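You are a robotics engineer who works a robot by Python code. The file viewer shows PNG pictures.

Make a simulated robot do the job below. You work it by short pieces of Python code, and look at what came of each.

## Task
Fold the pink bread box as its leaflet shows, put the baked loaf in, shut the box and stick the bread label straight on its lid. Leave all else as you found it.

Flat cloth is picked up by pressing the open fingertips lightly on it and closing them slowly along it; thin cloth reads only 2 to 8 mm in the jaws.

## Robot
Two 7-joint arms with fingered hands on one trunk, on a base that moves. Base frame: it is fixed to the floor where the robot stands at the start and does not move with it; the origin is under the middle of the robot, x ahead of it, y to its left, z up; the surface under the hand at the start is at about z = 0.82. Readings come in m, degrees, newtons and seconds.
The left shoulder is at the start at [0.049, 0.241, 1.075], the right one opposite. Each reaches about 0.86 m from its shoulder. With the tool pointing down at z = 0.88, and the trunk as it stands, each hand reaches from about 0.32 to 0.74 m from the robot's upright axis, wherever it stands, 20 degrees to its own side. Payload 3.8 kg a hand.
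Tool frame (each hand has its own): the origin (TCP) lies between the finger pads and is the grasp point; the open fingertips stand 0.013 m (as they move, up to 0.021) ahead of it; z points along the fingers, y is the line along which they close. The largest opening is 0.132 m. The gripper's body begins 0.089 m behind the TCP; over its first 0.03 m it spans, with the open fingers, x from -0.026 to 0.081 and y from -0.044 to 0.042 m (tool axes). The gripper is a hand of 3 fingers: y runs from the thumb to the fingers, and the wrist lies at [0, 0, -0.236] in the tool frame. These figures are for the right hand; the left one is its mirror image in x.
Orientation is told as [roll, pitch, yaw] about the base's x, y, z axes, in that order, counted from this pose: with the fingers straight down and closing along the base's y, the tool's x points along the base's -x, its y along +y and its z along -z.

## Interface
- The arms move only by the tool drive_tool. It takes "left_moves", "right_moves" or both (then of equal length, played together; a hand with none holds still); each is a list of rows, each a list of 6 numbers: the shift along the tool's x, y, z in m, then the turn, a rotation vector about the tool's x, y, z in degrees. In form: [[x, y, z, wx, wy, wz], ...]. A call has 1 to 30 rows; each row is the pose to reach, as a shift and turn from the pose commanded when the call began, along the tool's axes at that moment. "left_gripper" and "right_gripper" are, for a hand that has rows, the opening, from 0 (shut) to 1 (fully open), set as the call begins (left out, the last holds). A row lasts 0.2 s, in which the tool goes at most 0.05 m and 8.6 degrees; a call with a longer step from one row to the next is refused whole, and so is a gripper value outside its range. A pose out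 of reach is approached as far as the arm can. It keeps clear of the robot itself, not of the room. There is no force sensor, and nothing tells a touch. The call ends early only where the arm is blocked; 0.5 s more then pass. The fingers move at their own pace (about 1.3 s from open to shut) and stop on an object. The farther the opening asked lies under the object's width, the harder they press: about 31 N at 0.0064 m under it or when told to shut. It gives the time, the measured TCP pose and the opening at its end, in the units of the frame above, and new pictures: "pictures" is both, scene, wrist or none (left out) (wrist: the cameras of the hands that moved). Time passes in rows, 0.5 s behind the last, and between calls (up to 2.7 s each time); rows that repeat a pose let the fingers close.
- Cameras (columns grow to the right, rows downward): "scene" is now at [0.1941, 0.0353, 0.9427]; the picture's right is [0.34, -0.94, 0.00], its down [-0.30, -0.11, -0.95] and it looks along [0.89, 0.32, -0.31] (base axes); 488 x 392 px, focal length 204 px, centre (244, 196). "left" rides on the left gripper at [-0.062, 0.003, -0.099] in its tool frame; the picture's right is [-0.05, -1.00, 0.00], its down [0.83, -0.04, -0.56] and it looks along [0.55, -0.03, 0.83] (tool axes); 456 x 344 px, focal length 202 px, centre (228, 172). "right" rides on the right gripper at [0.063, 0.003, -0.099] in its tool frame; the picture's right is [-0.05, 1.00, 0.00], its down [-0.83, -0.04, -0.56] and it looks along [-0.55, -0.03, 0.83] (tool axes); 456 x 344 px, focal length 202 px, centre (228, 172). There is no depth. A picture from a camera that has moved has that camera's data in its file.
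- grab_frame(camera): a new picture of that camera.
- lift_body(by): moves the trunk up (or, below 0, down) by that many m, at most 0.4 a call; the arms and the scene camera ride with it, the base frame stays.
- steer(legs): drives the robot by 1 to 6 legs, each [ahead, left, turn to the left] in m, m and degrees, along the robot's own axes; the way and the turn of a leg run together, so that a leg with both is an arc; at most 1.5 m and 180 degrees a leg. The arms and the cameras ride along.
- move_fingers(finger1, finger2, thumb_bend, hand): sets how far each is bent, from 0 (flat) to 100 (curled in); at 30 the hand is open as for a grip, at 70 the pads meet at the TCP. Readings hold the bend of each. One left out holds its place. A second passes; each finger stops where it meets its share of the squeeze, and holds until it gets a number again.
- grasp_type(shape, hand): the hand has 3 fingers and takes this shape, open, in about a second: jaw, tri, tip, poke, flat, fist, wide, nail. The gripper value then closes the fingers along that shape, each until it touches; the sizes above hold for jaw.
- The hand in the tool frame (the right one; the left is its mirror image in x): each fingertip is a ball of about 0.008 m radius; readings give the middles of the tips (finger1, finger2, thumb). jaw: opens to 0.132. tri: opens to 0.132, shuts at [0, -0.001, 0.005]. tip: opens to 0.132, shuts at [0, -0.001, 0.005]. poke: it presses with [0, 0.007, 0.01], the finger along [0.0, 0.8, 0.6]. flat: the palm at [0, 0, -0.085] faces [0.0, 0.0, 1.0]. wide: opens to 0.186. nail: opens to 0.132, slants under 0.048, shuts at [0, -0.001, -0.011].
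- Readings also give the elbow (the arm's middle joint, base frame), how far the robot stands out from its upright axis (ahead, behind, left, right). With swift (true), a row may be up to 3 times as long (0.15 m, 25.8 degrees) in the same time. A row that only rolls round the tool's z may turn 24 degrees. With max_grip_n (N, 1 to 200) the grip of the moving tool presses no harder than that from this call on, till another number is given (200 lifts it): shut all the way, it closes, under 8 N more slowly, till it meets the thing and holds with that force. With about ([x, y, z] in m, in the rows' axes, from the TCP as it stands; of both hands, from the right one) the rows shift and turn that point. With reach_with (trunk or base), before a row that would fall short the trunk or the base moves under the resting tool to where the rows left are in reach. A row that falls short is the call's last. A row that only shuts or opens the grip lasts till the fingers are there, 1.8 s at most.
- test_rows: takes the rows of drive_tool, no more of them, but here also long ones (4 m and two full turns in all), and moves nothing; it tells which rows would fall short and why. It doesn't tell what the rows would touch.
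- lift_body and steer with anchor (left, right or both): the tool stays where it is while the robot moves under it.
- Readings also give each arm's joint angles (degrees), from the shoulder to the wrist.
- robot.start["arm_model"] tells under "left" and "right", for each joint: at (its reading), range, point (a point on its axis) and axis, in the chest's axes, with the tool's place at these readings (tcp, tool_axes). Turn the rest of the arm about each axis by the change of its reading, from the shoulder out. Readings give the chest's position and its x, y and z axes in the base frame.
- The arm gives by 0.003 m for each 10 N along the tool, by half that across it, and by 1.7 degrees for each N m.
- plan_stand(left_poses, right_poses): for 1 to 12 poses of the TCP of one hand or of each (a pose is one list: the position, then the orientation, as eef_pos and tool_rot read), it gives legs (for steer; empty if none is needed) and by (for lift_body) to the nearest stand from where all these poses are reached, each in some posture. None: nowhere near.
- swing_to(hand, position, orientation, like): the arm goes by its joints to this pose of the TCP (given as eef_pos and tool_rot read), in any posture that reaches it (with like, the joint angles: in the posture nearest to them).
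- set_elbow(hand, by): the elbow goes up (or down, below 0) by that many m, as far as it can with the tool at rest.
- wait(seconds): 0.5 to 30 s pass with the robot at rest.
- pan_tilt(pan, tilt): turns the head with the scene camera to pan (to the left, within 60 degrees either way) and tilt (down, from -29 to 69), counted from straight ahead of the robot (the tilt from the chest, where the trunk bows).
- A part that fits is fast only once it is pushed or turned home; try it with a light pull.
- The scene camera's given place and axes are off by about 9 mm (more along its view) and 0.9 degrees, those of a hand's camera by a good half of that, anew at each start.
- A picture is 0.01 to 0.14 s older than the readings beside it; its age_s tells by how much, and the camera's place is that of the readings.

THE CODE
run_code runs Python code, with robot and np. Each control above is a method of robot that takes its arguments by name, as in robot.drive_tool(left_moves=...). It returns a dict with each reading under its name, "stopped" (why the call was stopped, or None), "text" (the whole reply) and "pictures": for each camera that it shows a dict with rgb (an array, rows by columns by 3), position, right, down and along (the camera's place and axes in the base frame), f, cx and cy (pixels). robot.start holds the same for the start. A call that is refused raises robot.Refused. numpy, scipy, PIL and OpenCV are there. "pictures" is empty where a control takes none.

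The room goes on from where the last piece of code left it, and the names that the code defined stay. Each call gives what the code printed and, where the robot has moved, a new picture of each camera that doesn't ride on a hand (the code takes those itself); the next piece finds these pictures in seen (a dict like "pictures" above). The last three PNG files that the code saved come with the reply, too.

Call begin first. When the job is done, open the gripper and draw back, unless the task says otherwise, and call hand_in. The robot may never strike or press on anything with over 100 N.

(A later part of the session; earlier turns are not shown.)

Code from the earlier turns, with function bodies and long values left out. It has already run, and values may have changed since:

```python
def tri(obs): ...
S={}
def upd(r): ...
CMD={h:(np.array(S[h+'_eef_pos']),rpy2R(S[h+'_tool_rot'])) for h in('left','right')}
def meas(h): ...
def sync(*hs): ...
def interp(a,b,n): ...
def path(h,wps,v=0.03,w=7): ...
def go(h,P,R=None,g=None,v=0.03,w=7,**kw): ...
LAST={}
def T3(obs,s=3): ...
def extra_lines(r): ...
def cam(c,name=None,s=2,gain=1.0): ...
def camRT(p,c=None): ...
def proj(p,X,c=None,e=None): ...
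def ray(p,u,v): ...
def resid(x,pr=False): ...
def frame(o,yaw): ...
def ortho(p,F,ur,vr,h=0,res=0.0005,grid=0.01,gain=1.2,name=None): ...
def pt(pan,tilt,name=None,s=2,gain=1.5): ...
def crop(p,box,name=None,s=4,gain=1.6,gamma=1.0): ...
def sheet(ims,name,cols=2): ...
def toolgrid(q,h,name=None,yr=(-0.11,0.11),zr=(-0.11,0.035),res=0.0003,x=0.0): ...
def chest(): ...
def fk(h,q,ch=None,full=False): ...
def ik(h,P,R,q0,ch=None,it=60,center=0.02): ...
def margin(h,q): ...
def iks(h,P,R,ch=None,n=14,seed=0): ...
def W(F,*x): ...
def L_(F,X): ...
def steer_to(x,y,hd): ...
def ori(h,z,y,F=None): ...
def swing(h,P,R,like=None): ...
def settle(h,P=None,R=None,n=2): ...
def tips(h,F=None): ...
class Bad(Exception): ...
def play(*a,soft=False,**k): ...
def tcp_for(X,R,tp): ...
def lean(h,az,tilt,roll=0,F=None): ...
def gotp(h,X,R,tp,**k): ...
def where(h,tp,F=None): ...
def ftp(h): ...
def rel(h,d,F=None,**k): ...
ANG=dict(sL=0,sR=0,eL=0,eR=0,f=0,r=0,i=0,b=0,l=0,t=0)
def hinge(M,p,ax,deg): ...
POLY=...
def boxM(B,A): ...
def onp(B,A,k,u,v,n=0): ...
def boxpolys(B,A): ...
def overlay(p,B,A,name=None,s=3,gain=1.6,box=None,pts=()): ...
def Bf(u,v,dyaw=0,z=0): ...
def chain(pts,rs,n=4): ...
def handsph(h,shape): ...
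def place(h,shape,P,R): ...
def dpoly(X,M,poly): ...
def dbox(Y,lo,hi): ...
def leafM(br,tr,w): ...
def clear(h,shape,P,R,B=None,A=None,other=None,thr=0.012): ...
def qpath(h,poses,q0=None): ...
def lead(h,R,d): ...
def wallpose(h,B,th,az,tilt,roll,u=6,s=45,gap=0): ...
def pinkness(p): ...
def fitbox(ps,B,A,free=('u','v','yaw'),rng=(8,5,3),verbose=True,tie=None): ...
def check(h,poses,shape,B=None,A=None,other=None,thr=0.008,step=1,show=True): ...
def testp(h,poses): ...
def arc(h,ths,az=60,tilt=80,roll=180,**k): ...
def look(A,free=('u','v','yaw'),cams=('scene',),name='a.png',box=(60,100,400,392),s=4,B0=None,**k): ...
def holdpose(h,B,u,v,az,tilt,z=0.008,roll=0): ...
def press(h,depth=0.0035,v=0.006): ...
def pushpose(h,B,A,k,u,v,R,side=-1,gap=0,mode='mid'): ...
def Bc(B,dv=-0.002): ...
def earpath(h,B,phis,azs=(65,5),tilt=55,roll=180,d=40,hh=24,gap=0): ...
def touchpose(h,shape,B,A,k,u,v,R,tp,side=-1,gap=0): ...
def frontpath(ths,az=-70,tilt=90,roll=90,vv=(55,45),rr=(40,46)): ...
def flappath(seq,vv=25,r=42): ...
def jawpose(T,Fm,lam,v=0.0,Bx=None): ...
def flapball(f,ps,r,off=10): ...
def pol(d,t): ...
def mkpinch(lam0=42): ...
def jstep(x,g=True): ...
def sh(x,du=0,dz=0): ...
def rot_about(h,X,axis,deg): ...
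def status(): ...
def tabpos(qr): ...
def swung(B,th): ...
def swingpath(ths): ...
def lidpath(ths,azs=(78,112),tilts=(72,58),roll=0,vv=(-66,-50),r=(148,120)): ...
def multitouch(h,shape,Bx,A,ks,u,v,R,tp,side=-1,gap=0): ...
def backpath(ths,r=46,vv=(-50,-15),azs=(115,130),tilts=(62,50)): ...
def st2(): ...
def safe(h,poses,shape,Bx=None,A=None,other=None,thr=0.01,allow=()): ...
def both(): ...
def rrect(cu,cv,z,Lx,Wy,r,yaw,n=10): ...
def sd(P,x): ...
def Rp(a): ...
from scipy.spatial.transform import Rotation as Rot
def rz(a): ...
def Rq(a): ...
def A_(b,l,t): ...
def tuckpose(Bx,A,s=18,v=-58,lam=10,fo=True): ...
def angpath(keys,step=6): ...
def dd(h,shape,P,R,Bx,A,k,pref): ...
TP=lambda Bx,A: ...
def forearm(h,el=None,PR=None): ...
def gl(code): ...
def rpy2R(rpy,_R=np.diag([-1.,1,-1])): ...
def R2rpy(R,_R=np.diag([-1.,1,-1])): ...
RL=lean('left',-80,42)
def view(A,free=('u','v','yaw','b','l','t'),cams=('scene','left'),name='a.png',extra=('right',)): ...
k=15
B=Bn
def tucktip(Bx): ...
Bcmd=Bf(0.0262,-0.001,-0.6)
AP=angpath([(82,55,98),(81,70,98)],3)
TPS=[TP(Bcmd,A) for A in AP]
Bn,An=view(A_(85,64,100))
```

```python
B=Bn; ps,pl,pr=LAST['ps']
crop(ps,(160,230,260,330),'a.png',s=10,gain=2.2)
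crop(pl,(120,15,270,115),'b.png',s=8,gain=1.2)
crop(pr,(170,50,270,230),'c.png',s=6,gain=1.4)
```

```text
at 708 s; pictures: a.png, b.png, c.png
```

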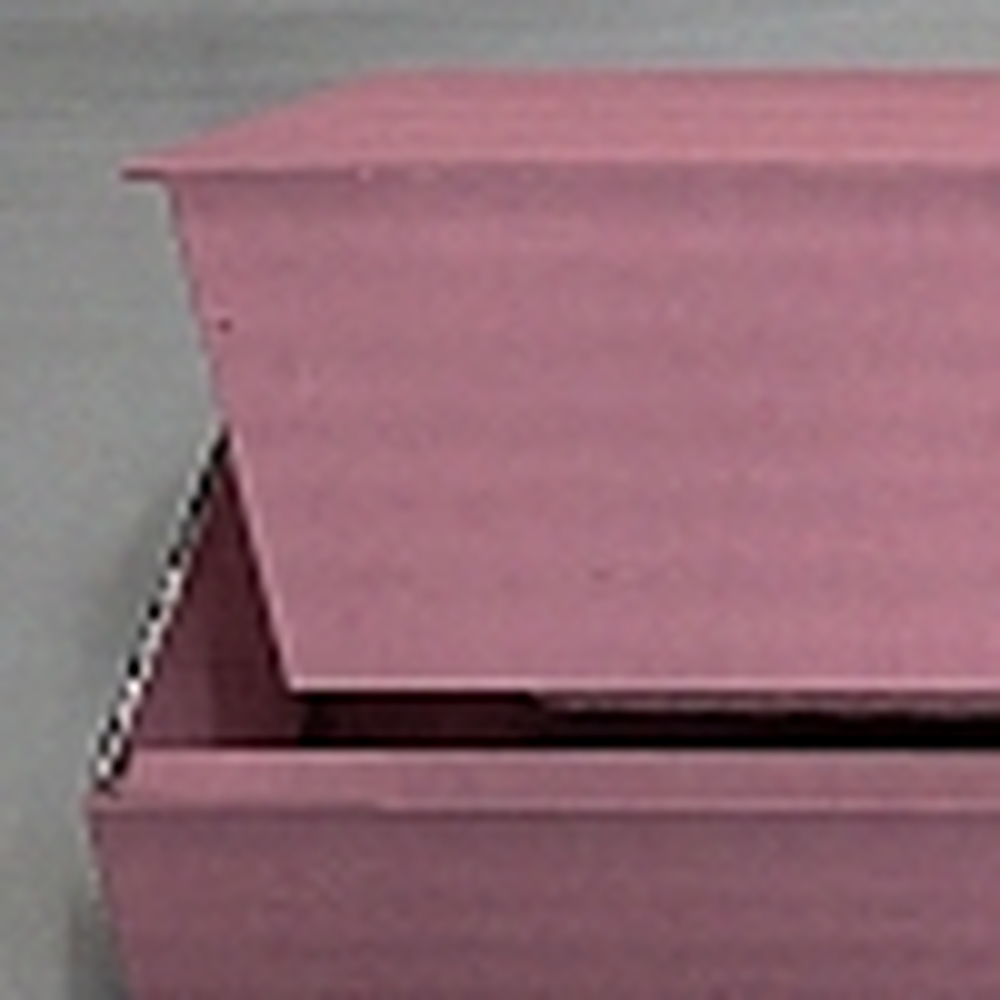

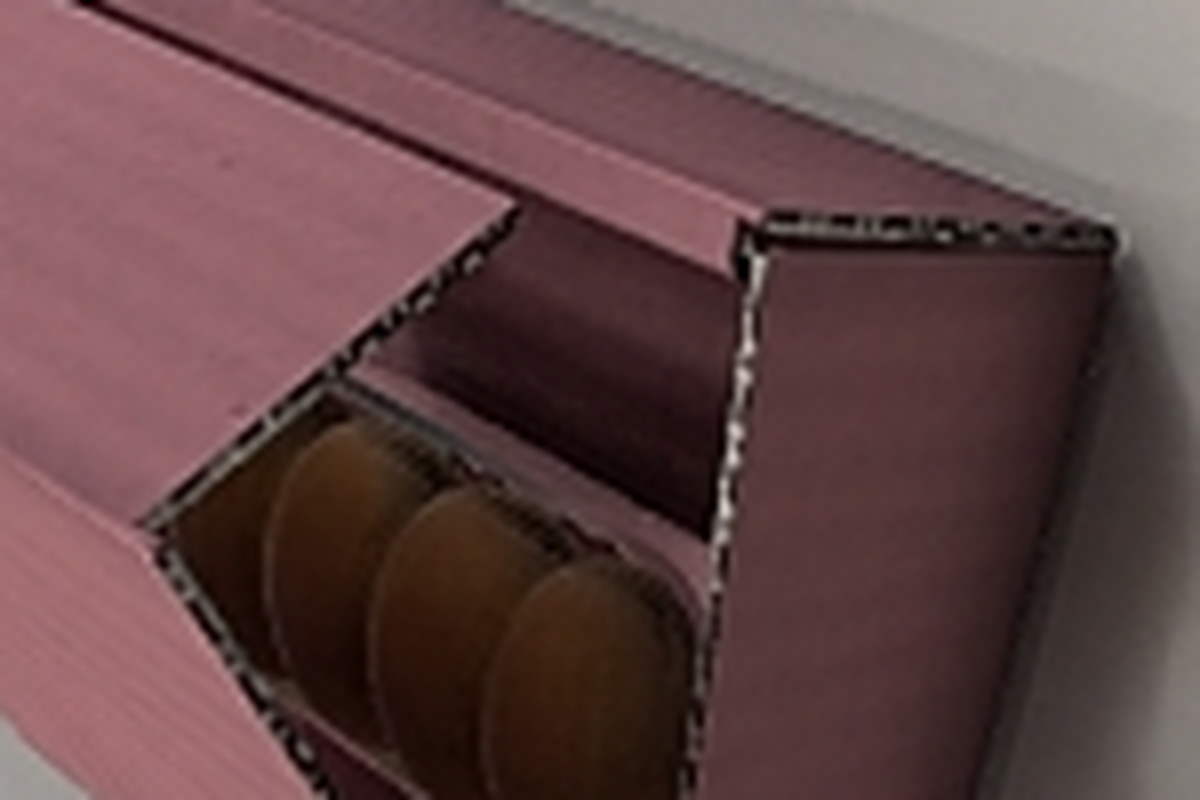

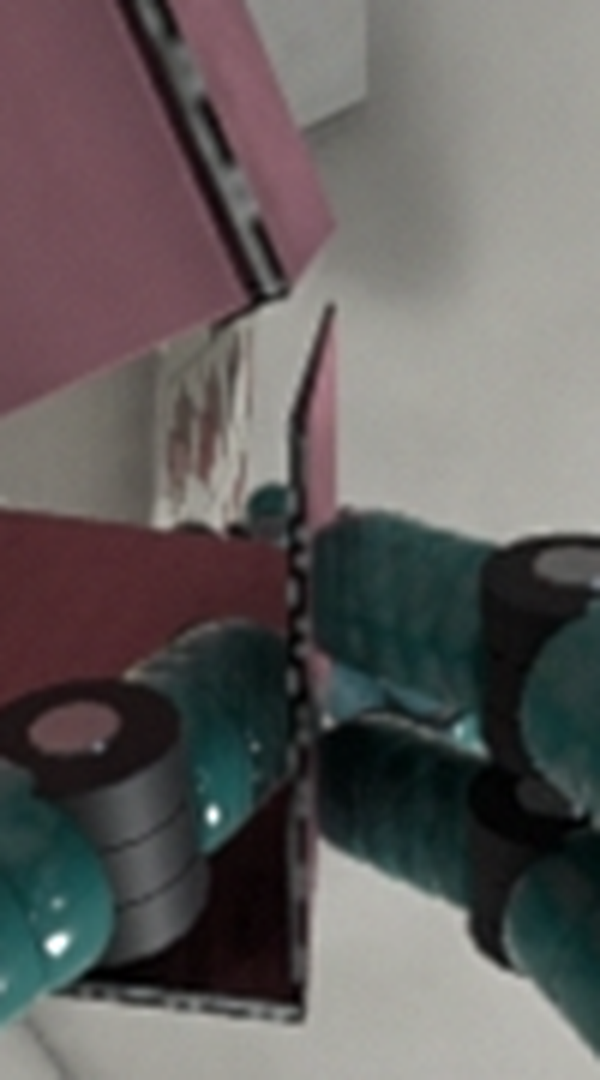

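```python
sc=lambda x,y:(ps,160+x/10,230+y/10); lc=lambda x,y:(pl,120+x/8,15+y/8); rc=lambda x,y:(pr,170+x/6,50+y/6)
for nm,ob in [('tipL',[sc(292,690),lc(514,205)]),('tipL3',[sc(292,690),lc(514,205),rc(335,303)]),('hingeL',[sc(168,178),lc(137,522)]),('lidcorner',[sc(120,172),lc(157,552)]),('wall inner',[sc(140,747),lc(730,275)]),('wall outer',[sc(90,812),lc(765,212)])]:
    X,e=tri(ob); print(nm,(L_(B,X)*1000).round(1),e)
P,R=meas('right')
Xh=tri([sc(168,178),lc(137,522)])[0]; Xt=tri([sc(292,690),lc(514,205)])[0]
c=L_(B,P+R@np.array([0,-0.0005,0.0045]))*1000; print('grip',c,(L_(B,tips('right')[0])*1000),(L_(B,tips('right')[1])*1000),(L_(B,tips('right')[2])*1000))
```

```text
tipL [-1.8 61.  70.3] [[0.3, -0.9], [0.7, -0.9]]
tipL3 [-1.  60.8 69.3] [[0.9, -0.9], [1.6, 0.3], [0.8, 0.2]]
hingeL [ 18.1  73.1 115.6] [[0.1, -0.5], [0.5, -0.5]]
lidcorner [ 18.4  77.6 116.4] [[0.2, -0.8], [0.9, -0.8]]
wall inner [-0.4 78.  59.5] [[0.1, -0.3], [0.3, -0.3]]
wall outer [-6.5 80.9 58.8] [[0.4, -0.8], [0.7, -0.8]]
grip [  9.9057 -56.1653  94.5164] [ -0.7121 -58.3397  86.242 ] [  8.7826 -54.3345 107.0821] [ 17.231  -56.8968  91.5508]
at 708 s; pictures: none, as the robot has not moved
```

```python
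def foldrot(PR,X,deg,Bx=None):
    Bx=Bx or B; Q=Rot.from_rotvec(-Bx[1][:,1]*np.radians(deg)).as_matrix(); return X+Q@(PR[0]-X),Q@PR[1]
Ht=W(B,0.0188,0,0.1152); Hl=W(B,0.1128,0,0.0592)
c0=CMD['right']
s1=[foldrot(c0,Ht,a) for a in (2.5,5,7)]
s2=[foldrot(s1[-1],Hl,a) for a in (1.2,2.4)]
for T in (s1[-1],s2[-1]): print(clear('right',0.01,*T,None,None,thr=0.03))
play(Rr=s1+s2); settle('right')
def three(name='a.png'):
    ps,pl,pr=[cam(c) for c in ('scene','left','right')]; LAST['ps']=[ps,pl,pr]
    crop(ps,(160,230,260,330),'a.png',s=10,gain=2.2)
    crop(pl,(120,15,270,115),'b.png',s=8,gain=1.2)
    crop(pr,(130,20,310,240),'c.png',s=4,gain=1.4)
    return ps,pl,pr
ps,pl,pr=three()
```

```text
[]
['table/cam 29']
right [0.2722, -0.0727, 0.9126] [50.9, -75.2, 45.4] gap 0.0 err [1.6 0.1 0.1] elb [0.0218, -0.3758, 0.8742] q [15.7, 19.0, -1.3, 105.1, 98.1, -84.3, -146.9]
at 711 s; pictures: scene, a.png, b.png, c.png
```

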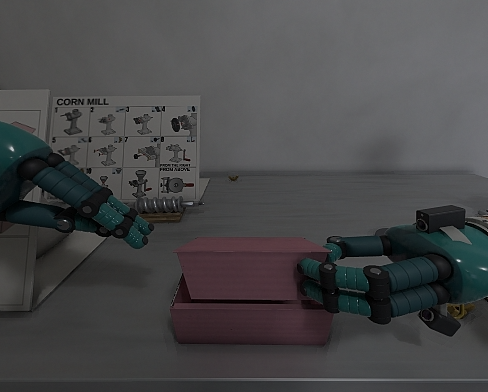

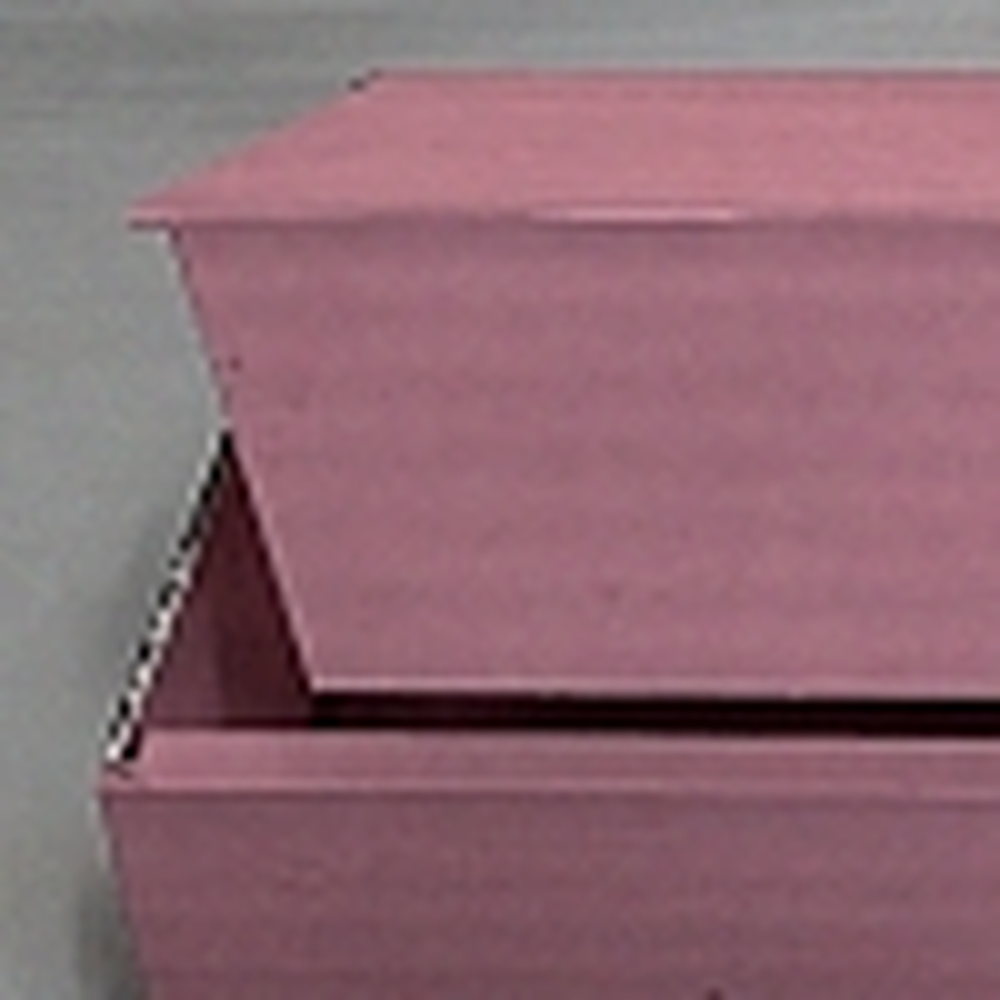

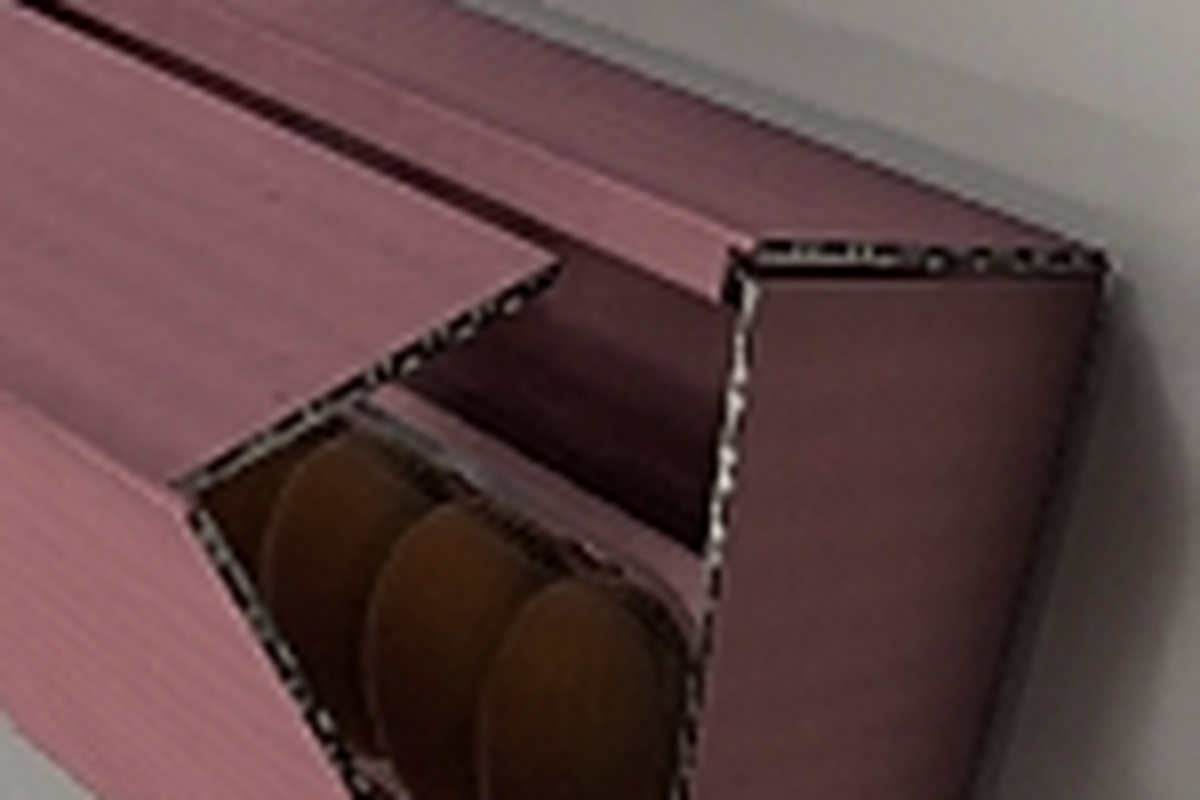

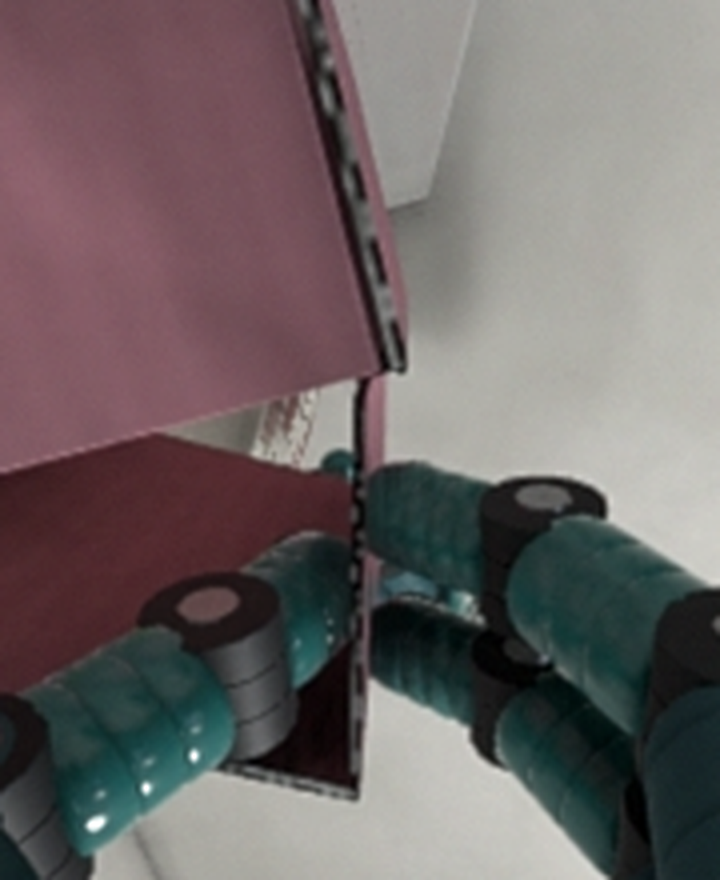

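```python
for nm,ob in [('tipL',[sc(312,690),lc(558,260)]),('hingeL',[sc(170,228),lc(172,487)]),('wall inner',[sc(148,728),lc(720,302)]),('wall outer',[sc(100,792),lc(757,240)])]:
    X,e=tri(ob); print(nm,(L_(B,X)*1000).round(1),e)
print([(L_(B,x)*1000).round(1) for x in tips('right')])
```

```text
tipL [ 2.8 60.7 64.6] [[0.3, -0.8], [0.6, -0.8]]
hingeL [ 15.8  72.5 111.9] [[0.2, -0.8], [0.8, -0.9]]
wall inner [ 1.8 77.7 59.9] [[0.2, -0.5], [0.4, -0.6]]
wall outer [-4.2 80.5 58.8] [[0.4, -0.9], [0.7, -1.0]]
[array([  1. , -59.8,  81.4]), array([  7. , -55.7, 103.4]), array([ 17.8, -58.4,  89.5])]
at 711 s; pictures: none, as the robot has not moved
```

```python
sync('right'); c0=CMD['right']
Ht=W(B,0.0164,0,0.1112); Hl=W(B,0.1150,0,0.0592)
s1=[foldrot(c0,Ht,a) for a in (1.75,3.5)]
s2=[foldrot(s1[-1],Hl,a) for a in np.arange(0.8,5.3,0.88)]
print(clear('right',0.01,*s2[-1],None,None,thr=0.03))
play(Rr=s1+s2); print(forearm('right'))
print([(L_(B,x)*1000).round(1) for x in tips('right')])
ps,pl,pr=three()
```

```text
['table/cam 18', 'loafin/f1tip 25']
right [0.2687, -0.075, 0.9034] [16.4, -79.7, 79.0] gap 0.0 err [ 0.2  0.3 -0.3] elb [0.01, -0.3771, 0.8737] q [13.7, 18.5, -1.1, 105.9, 96.6, -83.5, -156.4]
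('forearm', [('nut', 55), ('block', 27)], 'elbow', array([-0.245, -0.339,  0.052]))
[array([  1.6, -59.5,  70. ]), array([  4.2, -55.4,  92.7]), array([ 18. , -59. ,  80.7])]
at 713 s; pictures: scene, a.png, b.png, c.png
```

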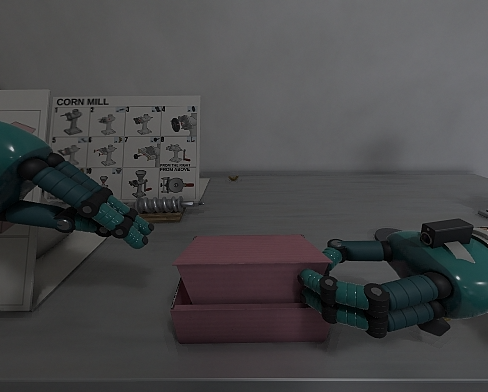

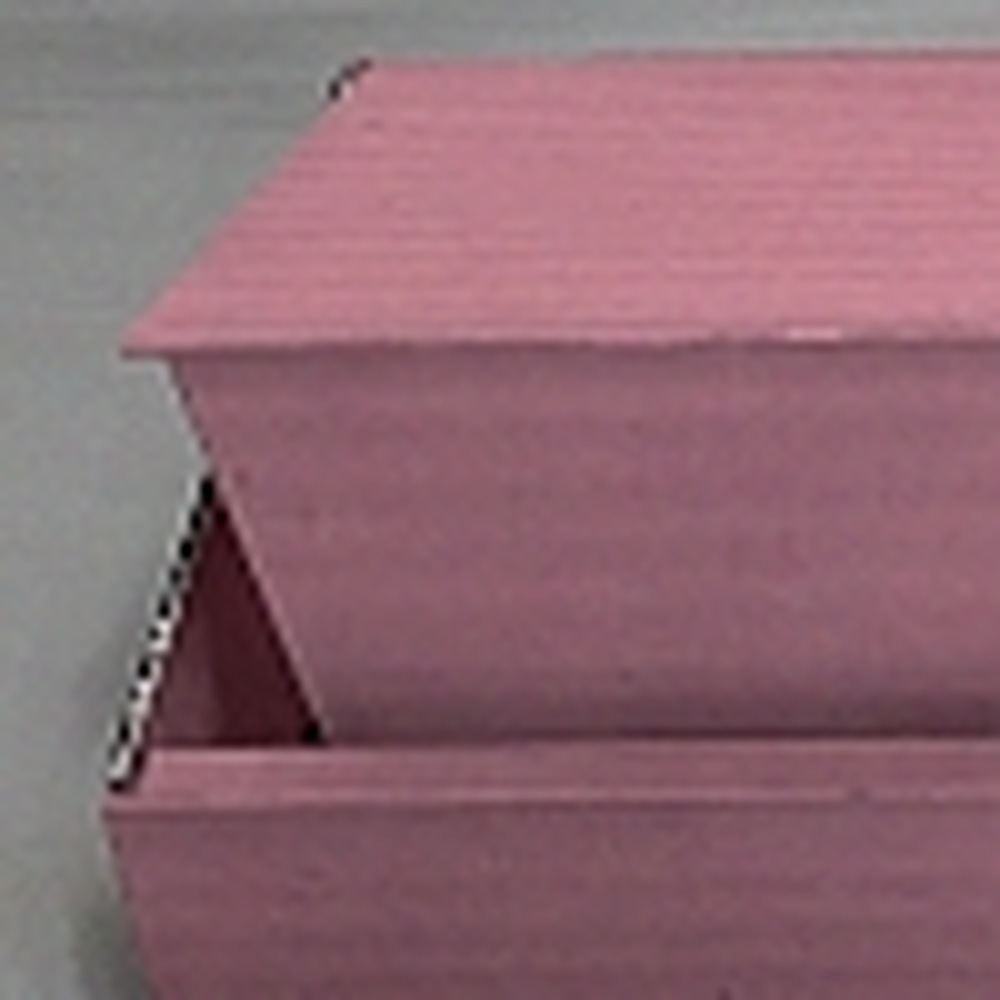

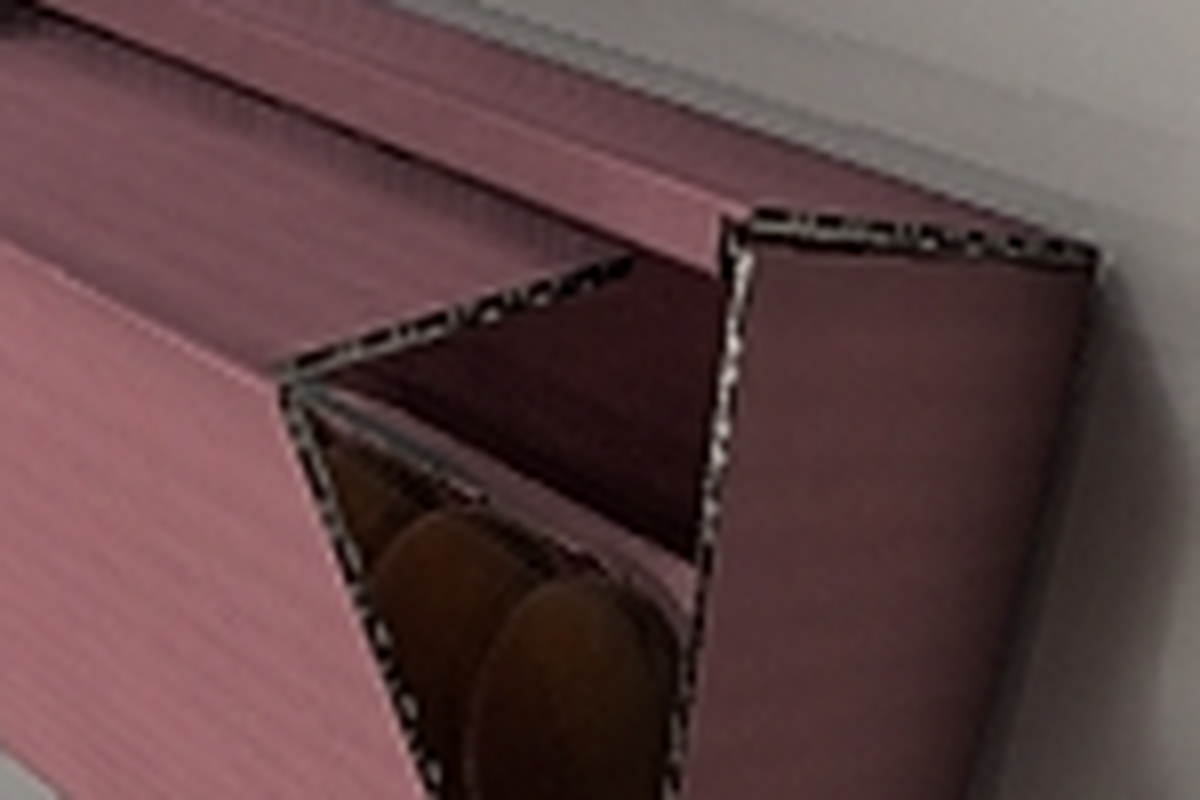

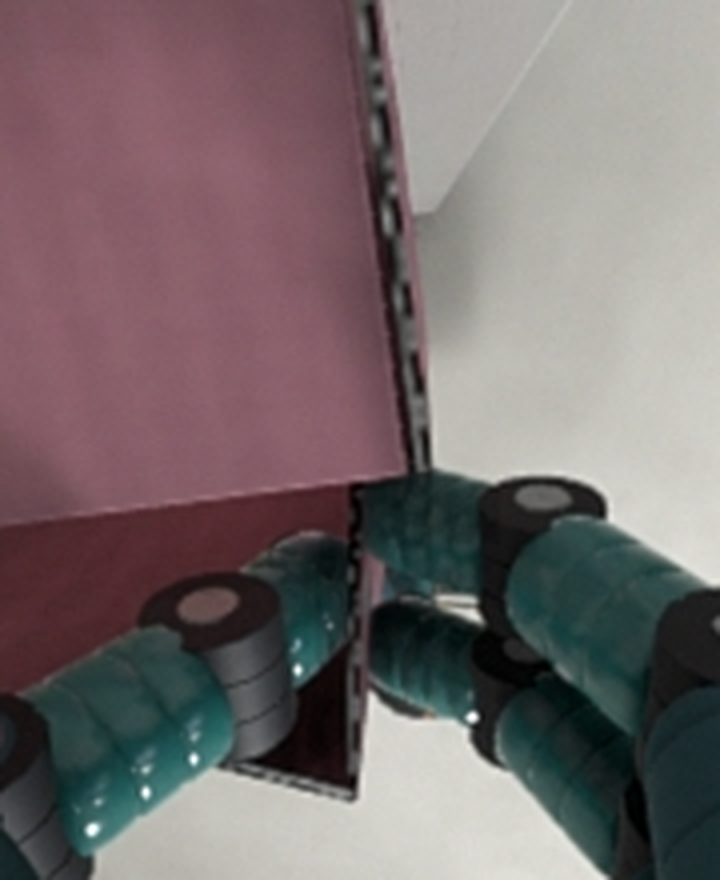

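```python
def boxM(B,A):
    M=np.eye(4);M[:3,:3]=B[1];M[:3,3]=B[0]; D={'floor':M}
    D['sL']=hinge(M,(0,81,0),(1,0,0),A['sL']); D['sR']=hinge(M,(0,-81,0),(-1,0,0),A['sR'])
    D['eL']=hinge(D['sL'],(-3,0,0),(0,1,0),A['eL']); D['eR']=hinge(D['sR'],(-3,0,0),(0,1,0),A['eR'])
    D['f']=hinge(M,(-5,0,0),(0,1,0),A['f']); D['r']=hinge(D['f'],(-64,0,0),(0,1,0),A['r']); D['i']=hinge(D['r'],(-69,0,0),(0,1,0),A['i'])
    D['b']=hinge(M,(114,0,0),(0,-1,0),A['b']); D['l']=hinge(D['b'],(173,0,0),(0,-1,0),A['l']); D['t']=hinge(D['l'],(283.5,0,0),(0,-1,0),A['t'])
    return D
POLY['l']=[(173,-77.5),(283.5,-77.5),(283.5,77.5),(173,77.5)]; POLY['t']=[(283.5,-73),(333,-61.5),(333,61.5),(283.5,73)]
for nm,ob in [('tipL',[sc(335,765),lc(630,255)]),('lidcorner',[sc(120,348),lc(277,398)]),('wall inner',[sc(152,748),lc(718,277)]),('wall outer',[sc(103,812),lc(755,210)])]:
    X,e=tri(ob); print(nm,(L_(B,X)*1000).round(1),e)
Bn,An=fitbox([ps,pl],Bf(0.036,-0.002,-0.4),A_(90,68,106),free=('u','v','yaw','z','ry','l'))
sheet([overlay(p,Bn,An,None,s=2) for p in (ps,pl,pr)],'a.png',cols=2)
print(L_(B,onp(Bn,An,'l',283.5,77.5,-0.75))*1000)
```

```text
tipL [ 2.5 59.4 54.2] [[0.3, -0.9], [0.7, -0.9]]
lidcorner [  8.4  75.8 104.3] [[0.4, -1.2], [1.2, -1.4]]
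wall inner [-0.  76.7 59.4] [[0.3, -0.6], [0.5, -0.7]]
wall outer [-6.2 79.5 58.7] [[0.4, -0.8], [0.7, -0.9]]
fit {'u': 37.6, 'v': -3.0, 'yaw': 0.5, 'z': -0.3, 'ry': -1.2, 'l': 67.1} med 0.36 {'floor': 71, 'sL': 33, 'eL': 5, 'f': 81, 'r': 1, 'b': 59, 'l': 99, 't': 8, 'sR': 8, 'eR': 6}
[ 12.6731  76.6049 102.7175]
at 713 s; pictures: a.png
```

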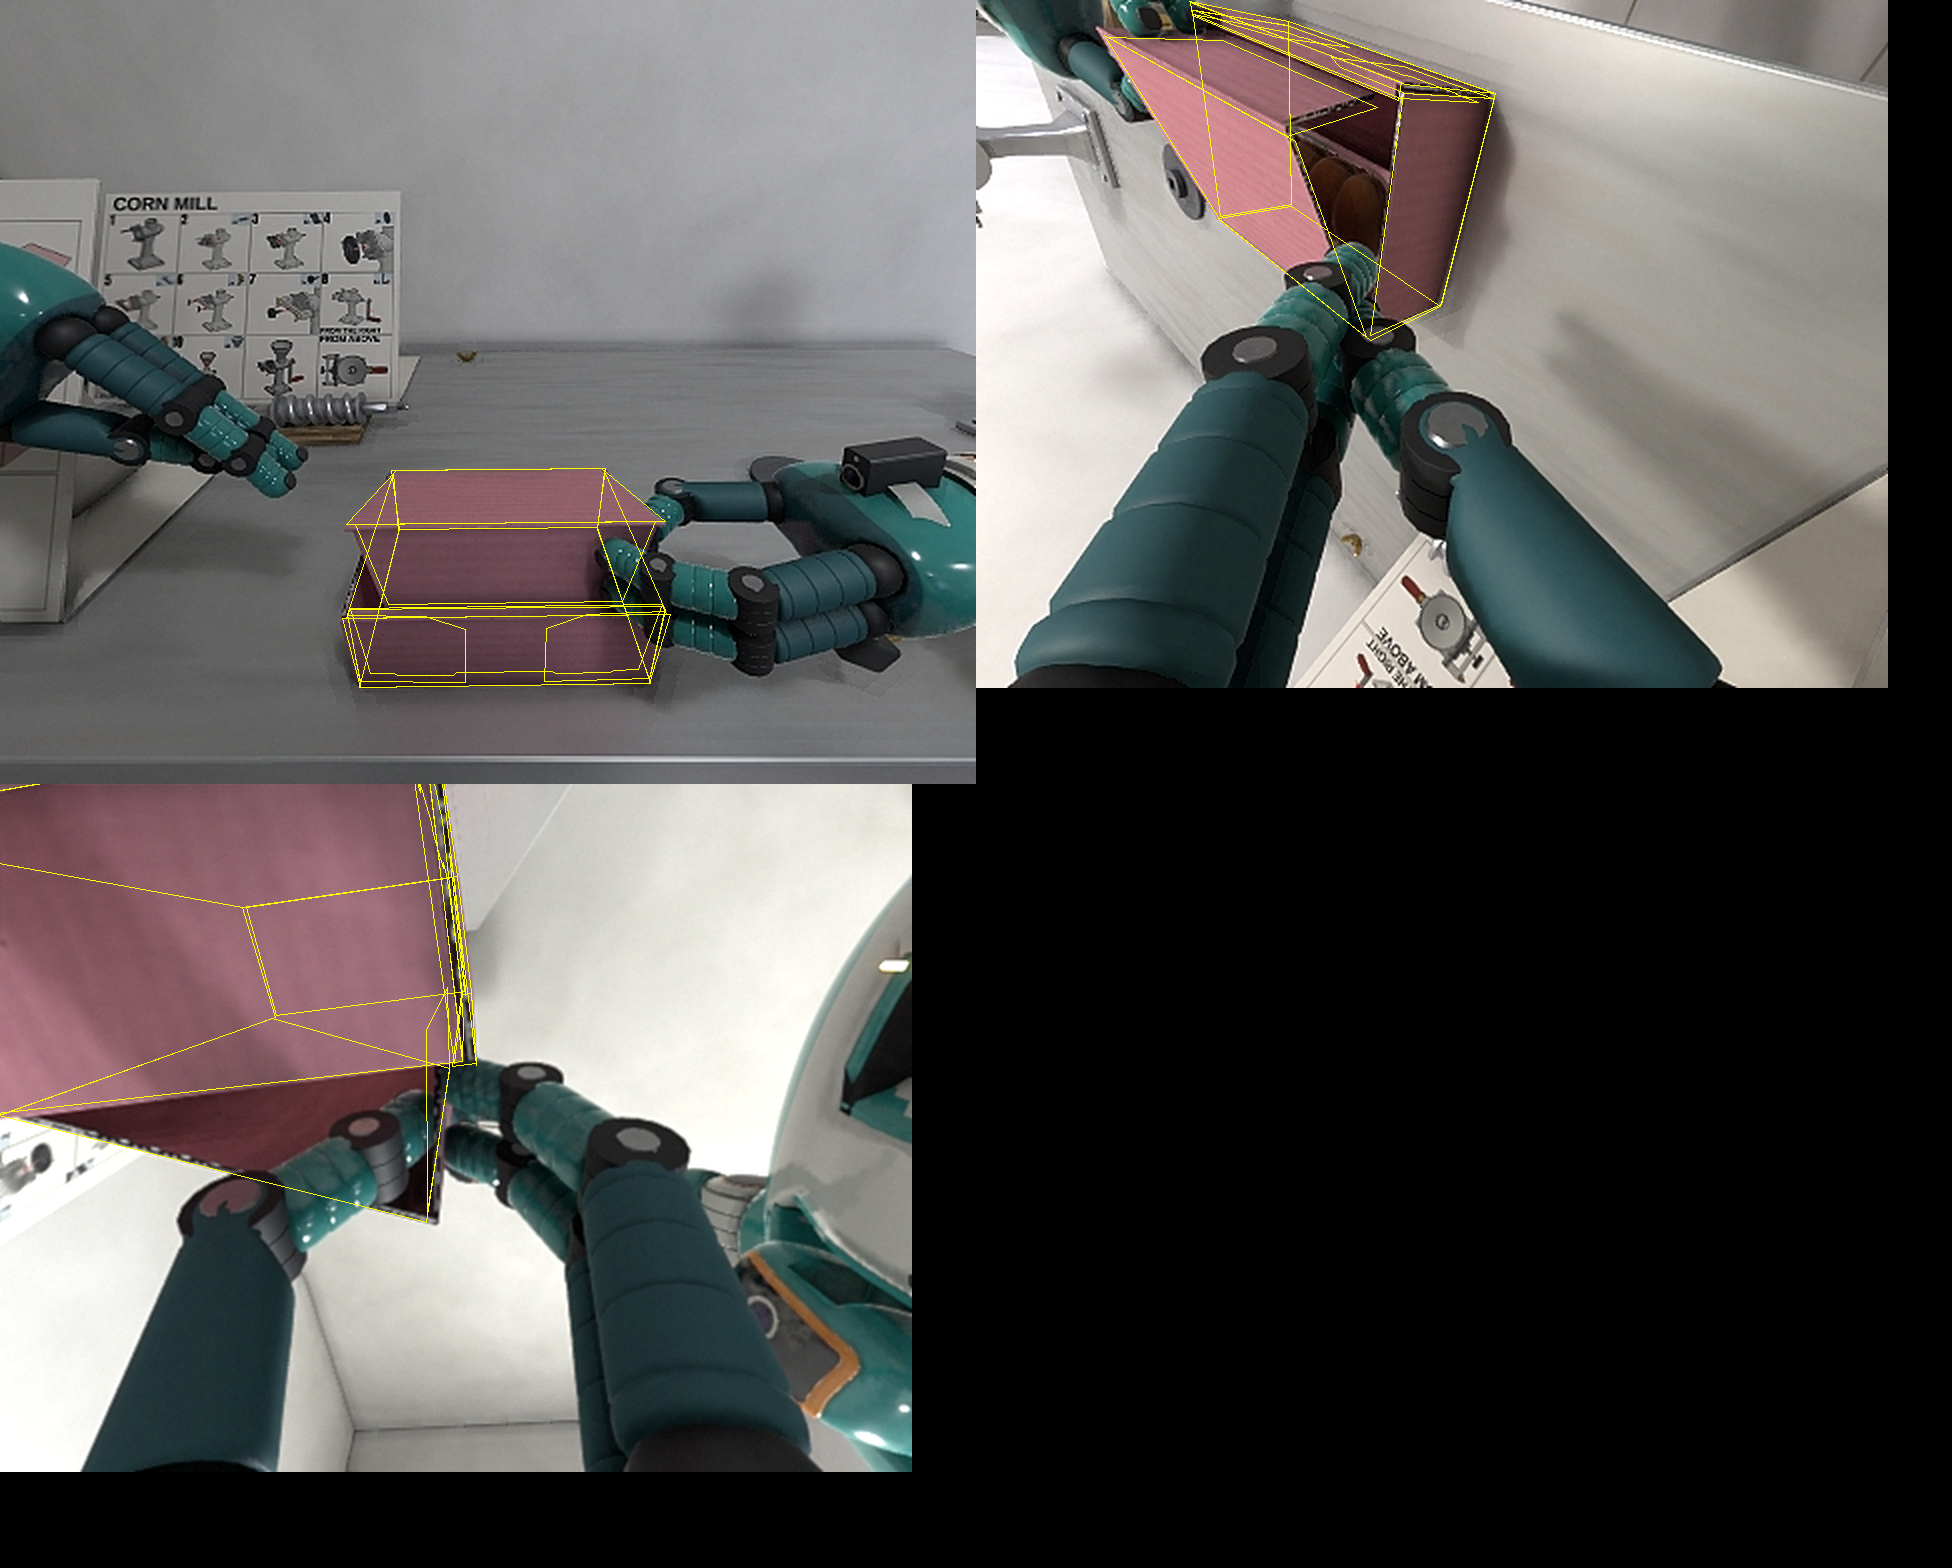

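```python
Bt,At=Bn,An
F1=np.array([-0.012,0.0237,0.016])
print((meas('left')[1].T@(tips('left')-meas('left')[0]).T).T)
Xb=W(B,0.0297,0.008,0.1034)
Pp=tcp_for(Xb,RL,F1)
lp=path('left',[(CMD['left'][0]+[0,0,0.025],RL),(Pp+[0,0,0.02],RL),(Pp+[0,0,0.005],RL)],v=0.02)
check('left',lp,'flat',Bt,At,other=(0.01,*meas('right')),thr=0.012)
safe('left',lp[:-1],'flat',Bt,At,other=(0.01,*meas('right')),thr=0.008)
play(L=lp); settle('left')
print([(L_(B,x)*1000).round(1) for x in tips('left')],[(L_(B,x)*1000).round(1) for x in tips('right')])
ps=cam('scene'); pl=cam('left'); pr=cam('right')
crop(ps,(160,200,360,350),'a.png',s=5,gain=2)
sheet([overlay(p,Bt,At,None,s=2) for p in (pl,pr)],'b.png',cols=2)
```

```text
[[-0.0117  0.0231  0.0164]
 [ 0.0119  0.0235  0.0162]
 [-0.0003  0.0211  0.0015]]
   8 ['l/f1tip 2', 't/f1tip 9']
left n 9 ik err 0.0000 ang 0.0 margin 20 end q [ 56.  58. -51. 123.  80. -55. -11.]
left [0.2908, 0.0254, 0.9287] [42.0, -0.2, -164.2] gap 0.0 err [ 3.3 -1.4  2.8] elb [0.1511, 0.378, 1.3055] q [114.2, 59.5, -124.3, 122.7, 105.5, -5.7, -15.5]
[array([ 28.8,   9.3, 107.4]), array([ 52. ,  13.6, 107.8]), array([ 37.9,  22.7, 117.2])] [array([  1.6, -59.6,  70.2]), array([  4.2, -55.5,  92.9]), array([ 16.7, -59.1,  80.8])]
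at 717 s; pictures: scene, a.png, b.png
```

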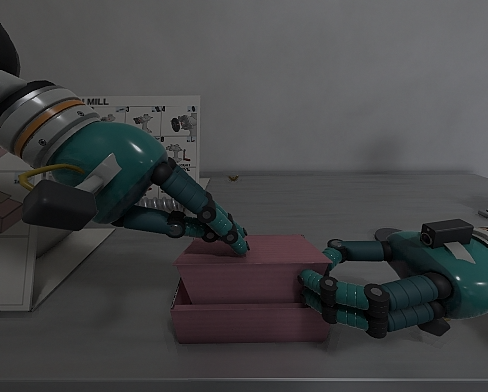

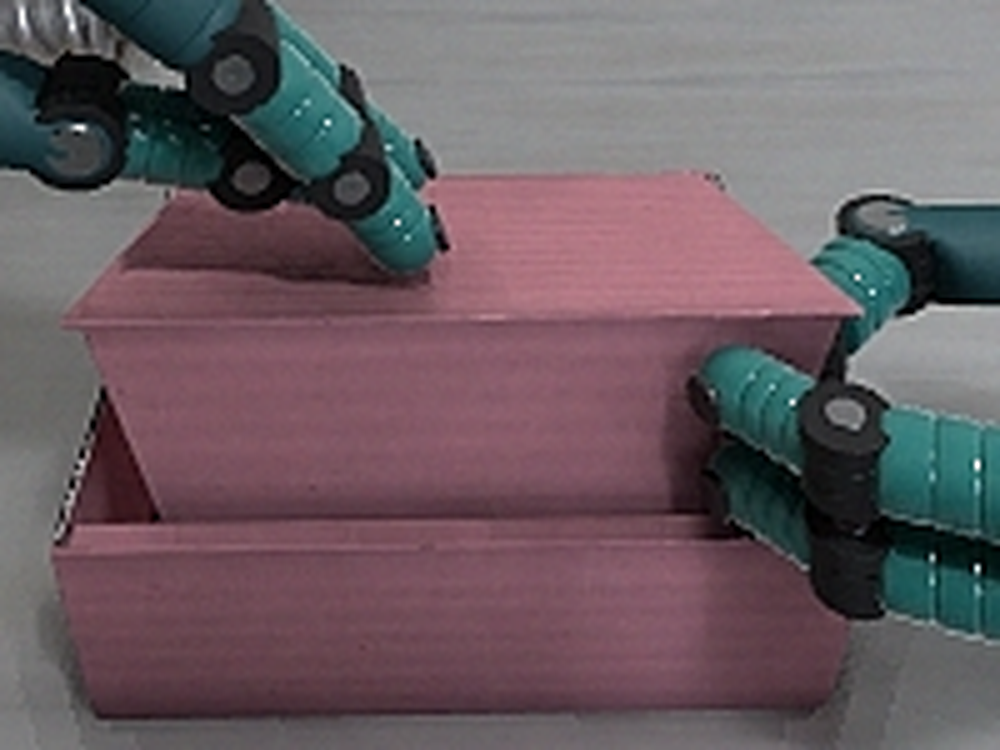

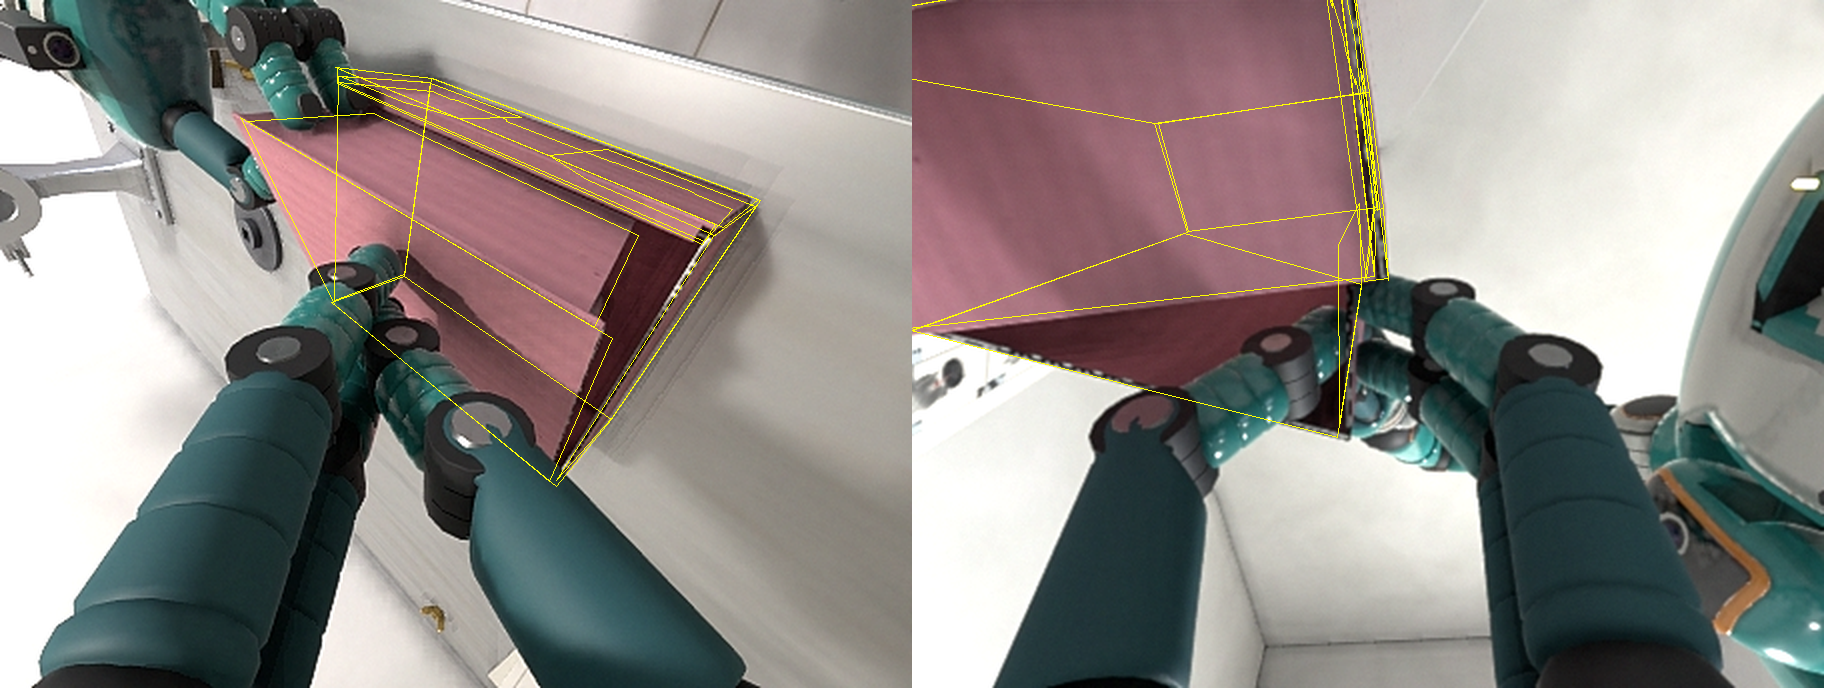

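```python
go('left',Pp+np.array([0,0,-0.0012]),RL,v=0.002); settle('left')
print([(L_(B,x)*1000).round(1) for x in tips('left')], S['right_bend'])
r=upd(robot.move_fingers(finger1=62,finger2=62,hand='right')); print(S['right_bend'])
print([(L_(B,x)*1000).round(1) for x in tips('right')])
ps=cam('scene'); pl=cam('left','b.png',s=2); pr=cam('right','c.png',s=2)
crop(ps,(160,200,360,350),'a.png',s=5,gain=2)
```

```text
left [0.2854, 0.0282, 0.9196] [42.0, -0.1, -164.1] gap 0.0 err [-2.1  1.4 -0.1] elb [0.1555, 0.3681, 1.3117] q [115.5, 57.8, -128.0, 123.0, 103.1, -2.0, -13.2]
[array([ 29.8,   7.9, 101.1]), array([ 53. ,  12. , 101.4]), array([ 39. ,  21.2, 110.8])] [71.0, 71.0, 69.0]
[63.0, 63.0, 70.0]
[array([-11. , -59.6,  70.1]), array([-10.6, -54.3,  92.5]), array([ 17.2, -58.3,  80.3])]
at 722 s; pictures: scene, b.png, c.png, a.png
```

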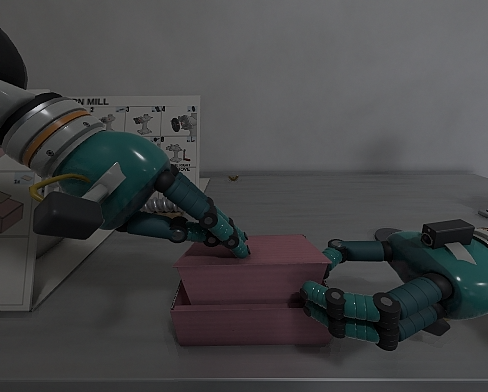

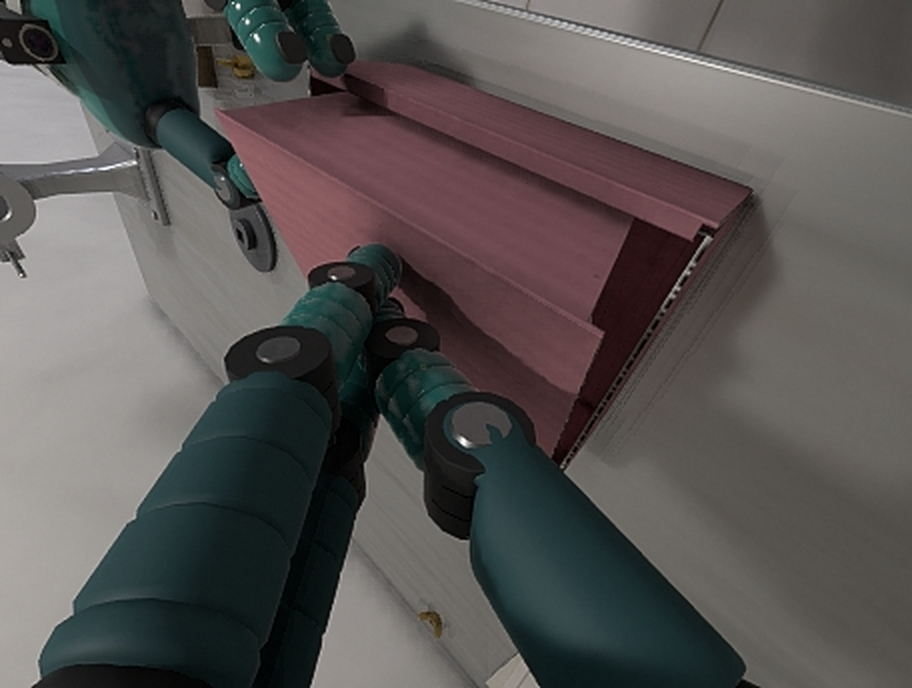

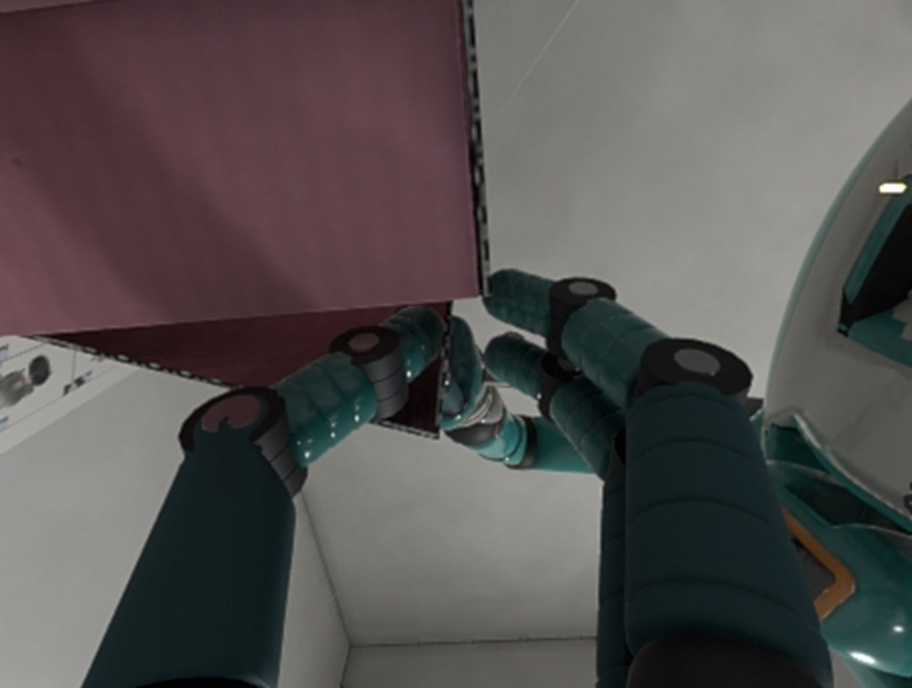

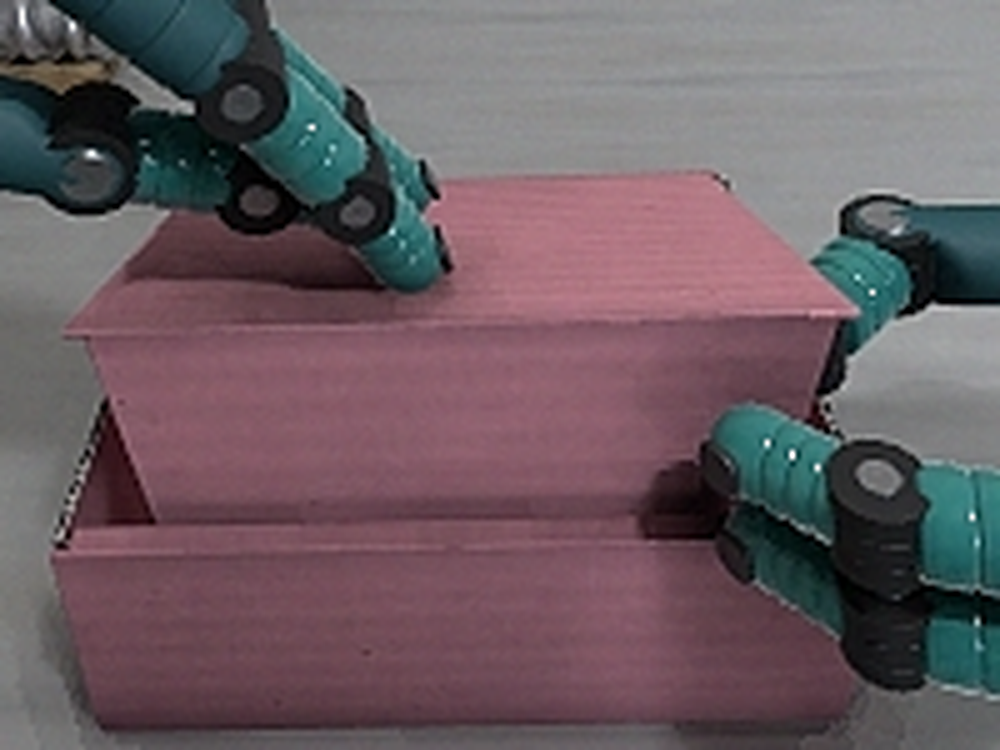

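```python
Pr,Rr_=CMD['right']
d=lambda u,v,z: B[1]@np.array([u,v,z])
rp=path('right',[(Pr+d(0,-0.008,-0.0015),Rr_),(Pr+d(0,-0.036,-0.001),Rr_)],v=0.005)
rp2=interp(rp[-1],(Pr+d(0,-0.05,0.05),Rr_),4)
for T in (rp[-1],rp2[0],rp2[-1]): print(clear('right',0.1,*T,Bt,At,thr=0.03),forearm('right',PR=T))
play(Rr=rp)
ps=cam('scene'); crop(ps,(160,200,360,350),'a.png',s=5,gain=2); pr=cam('right','c.png',s=2)
```

```text
['table/cam 17', 'nut/cam 15', 'block/wrist 29', 'sR/f1tip 11', 'eR/f1tip 12', 'f/f1tip 10', 'r/f1tip 11', 'i/f1tip 13', 'l/thtip 16', 't/f2tip 17'] ('forearm', [('block', 25)], 'elbow', array([-0.247, -0.338,  0.05 ]))
['nut/cam 21', 'sR/f1tip 22', 'eR/f1tip 24', 'f/f1tip 21', 'r/f1tip 21', 'i/f1tip 24', 'l/thtip 13', 't/thtip 19'] ('forearm', [('block', 37)], 'elbow', array([-0.247, -0.338,  0.05 ]))
[] ('forearm', [], 'elbow', array([-0.247, -0.338,  0.05 ]))
right [0.2724, -0.1108, 0.9023] [13.4, -79.7, 81.8] gap 0.0165 err [ 0.8  0.4 -0.4] elb [0.0035, -0.3984, 0.8756] q [13.0, 21.5, 2.3, 104.2, 100.4, -86.3, -158.9]
at 724 s; pictures: scene, a.png, c.png
```

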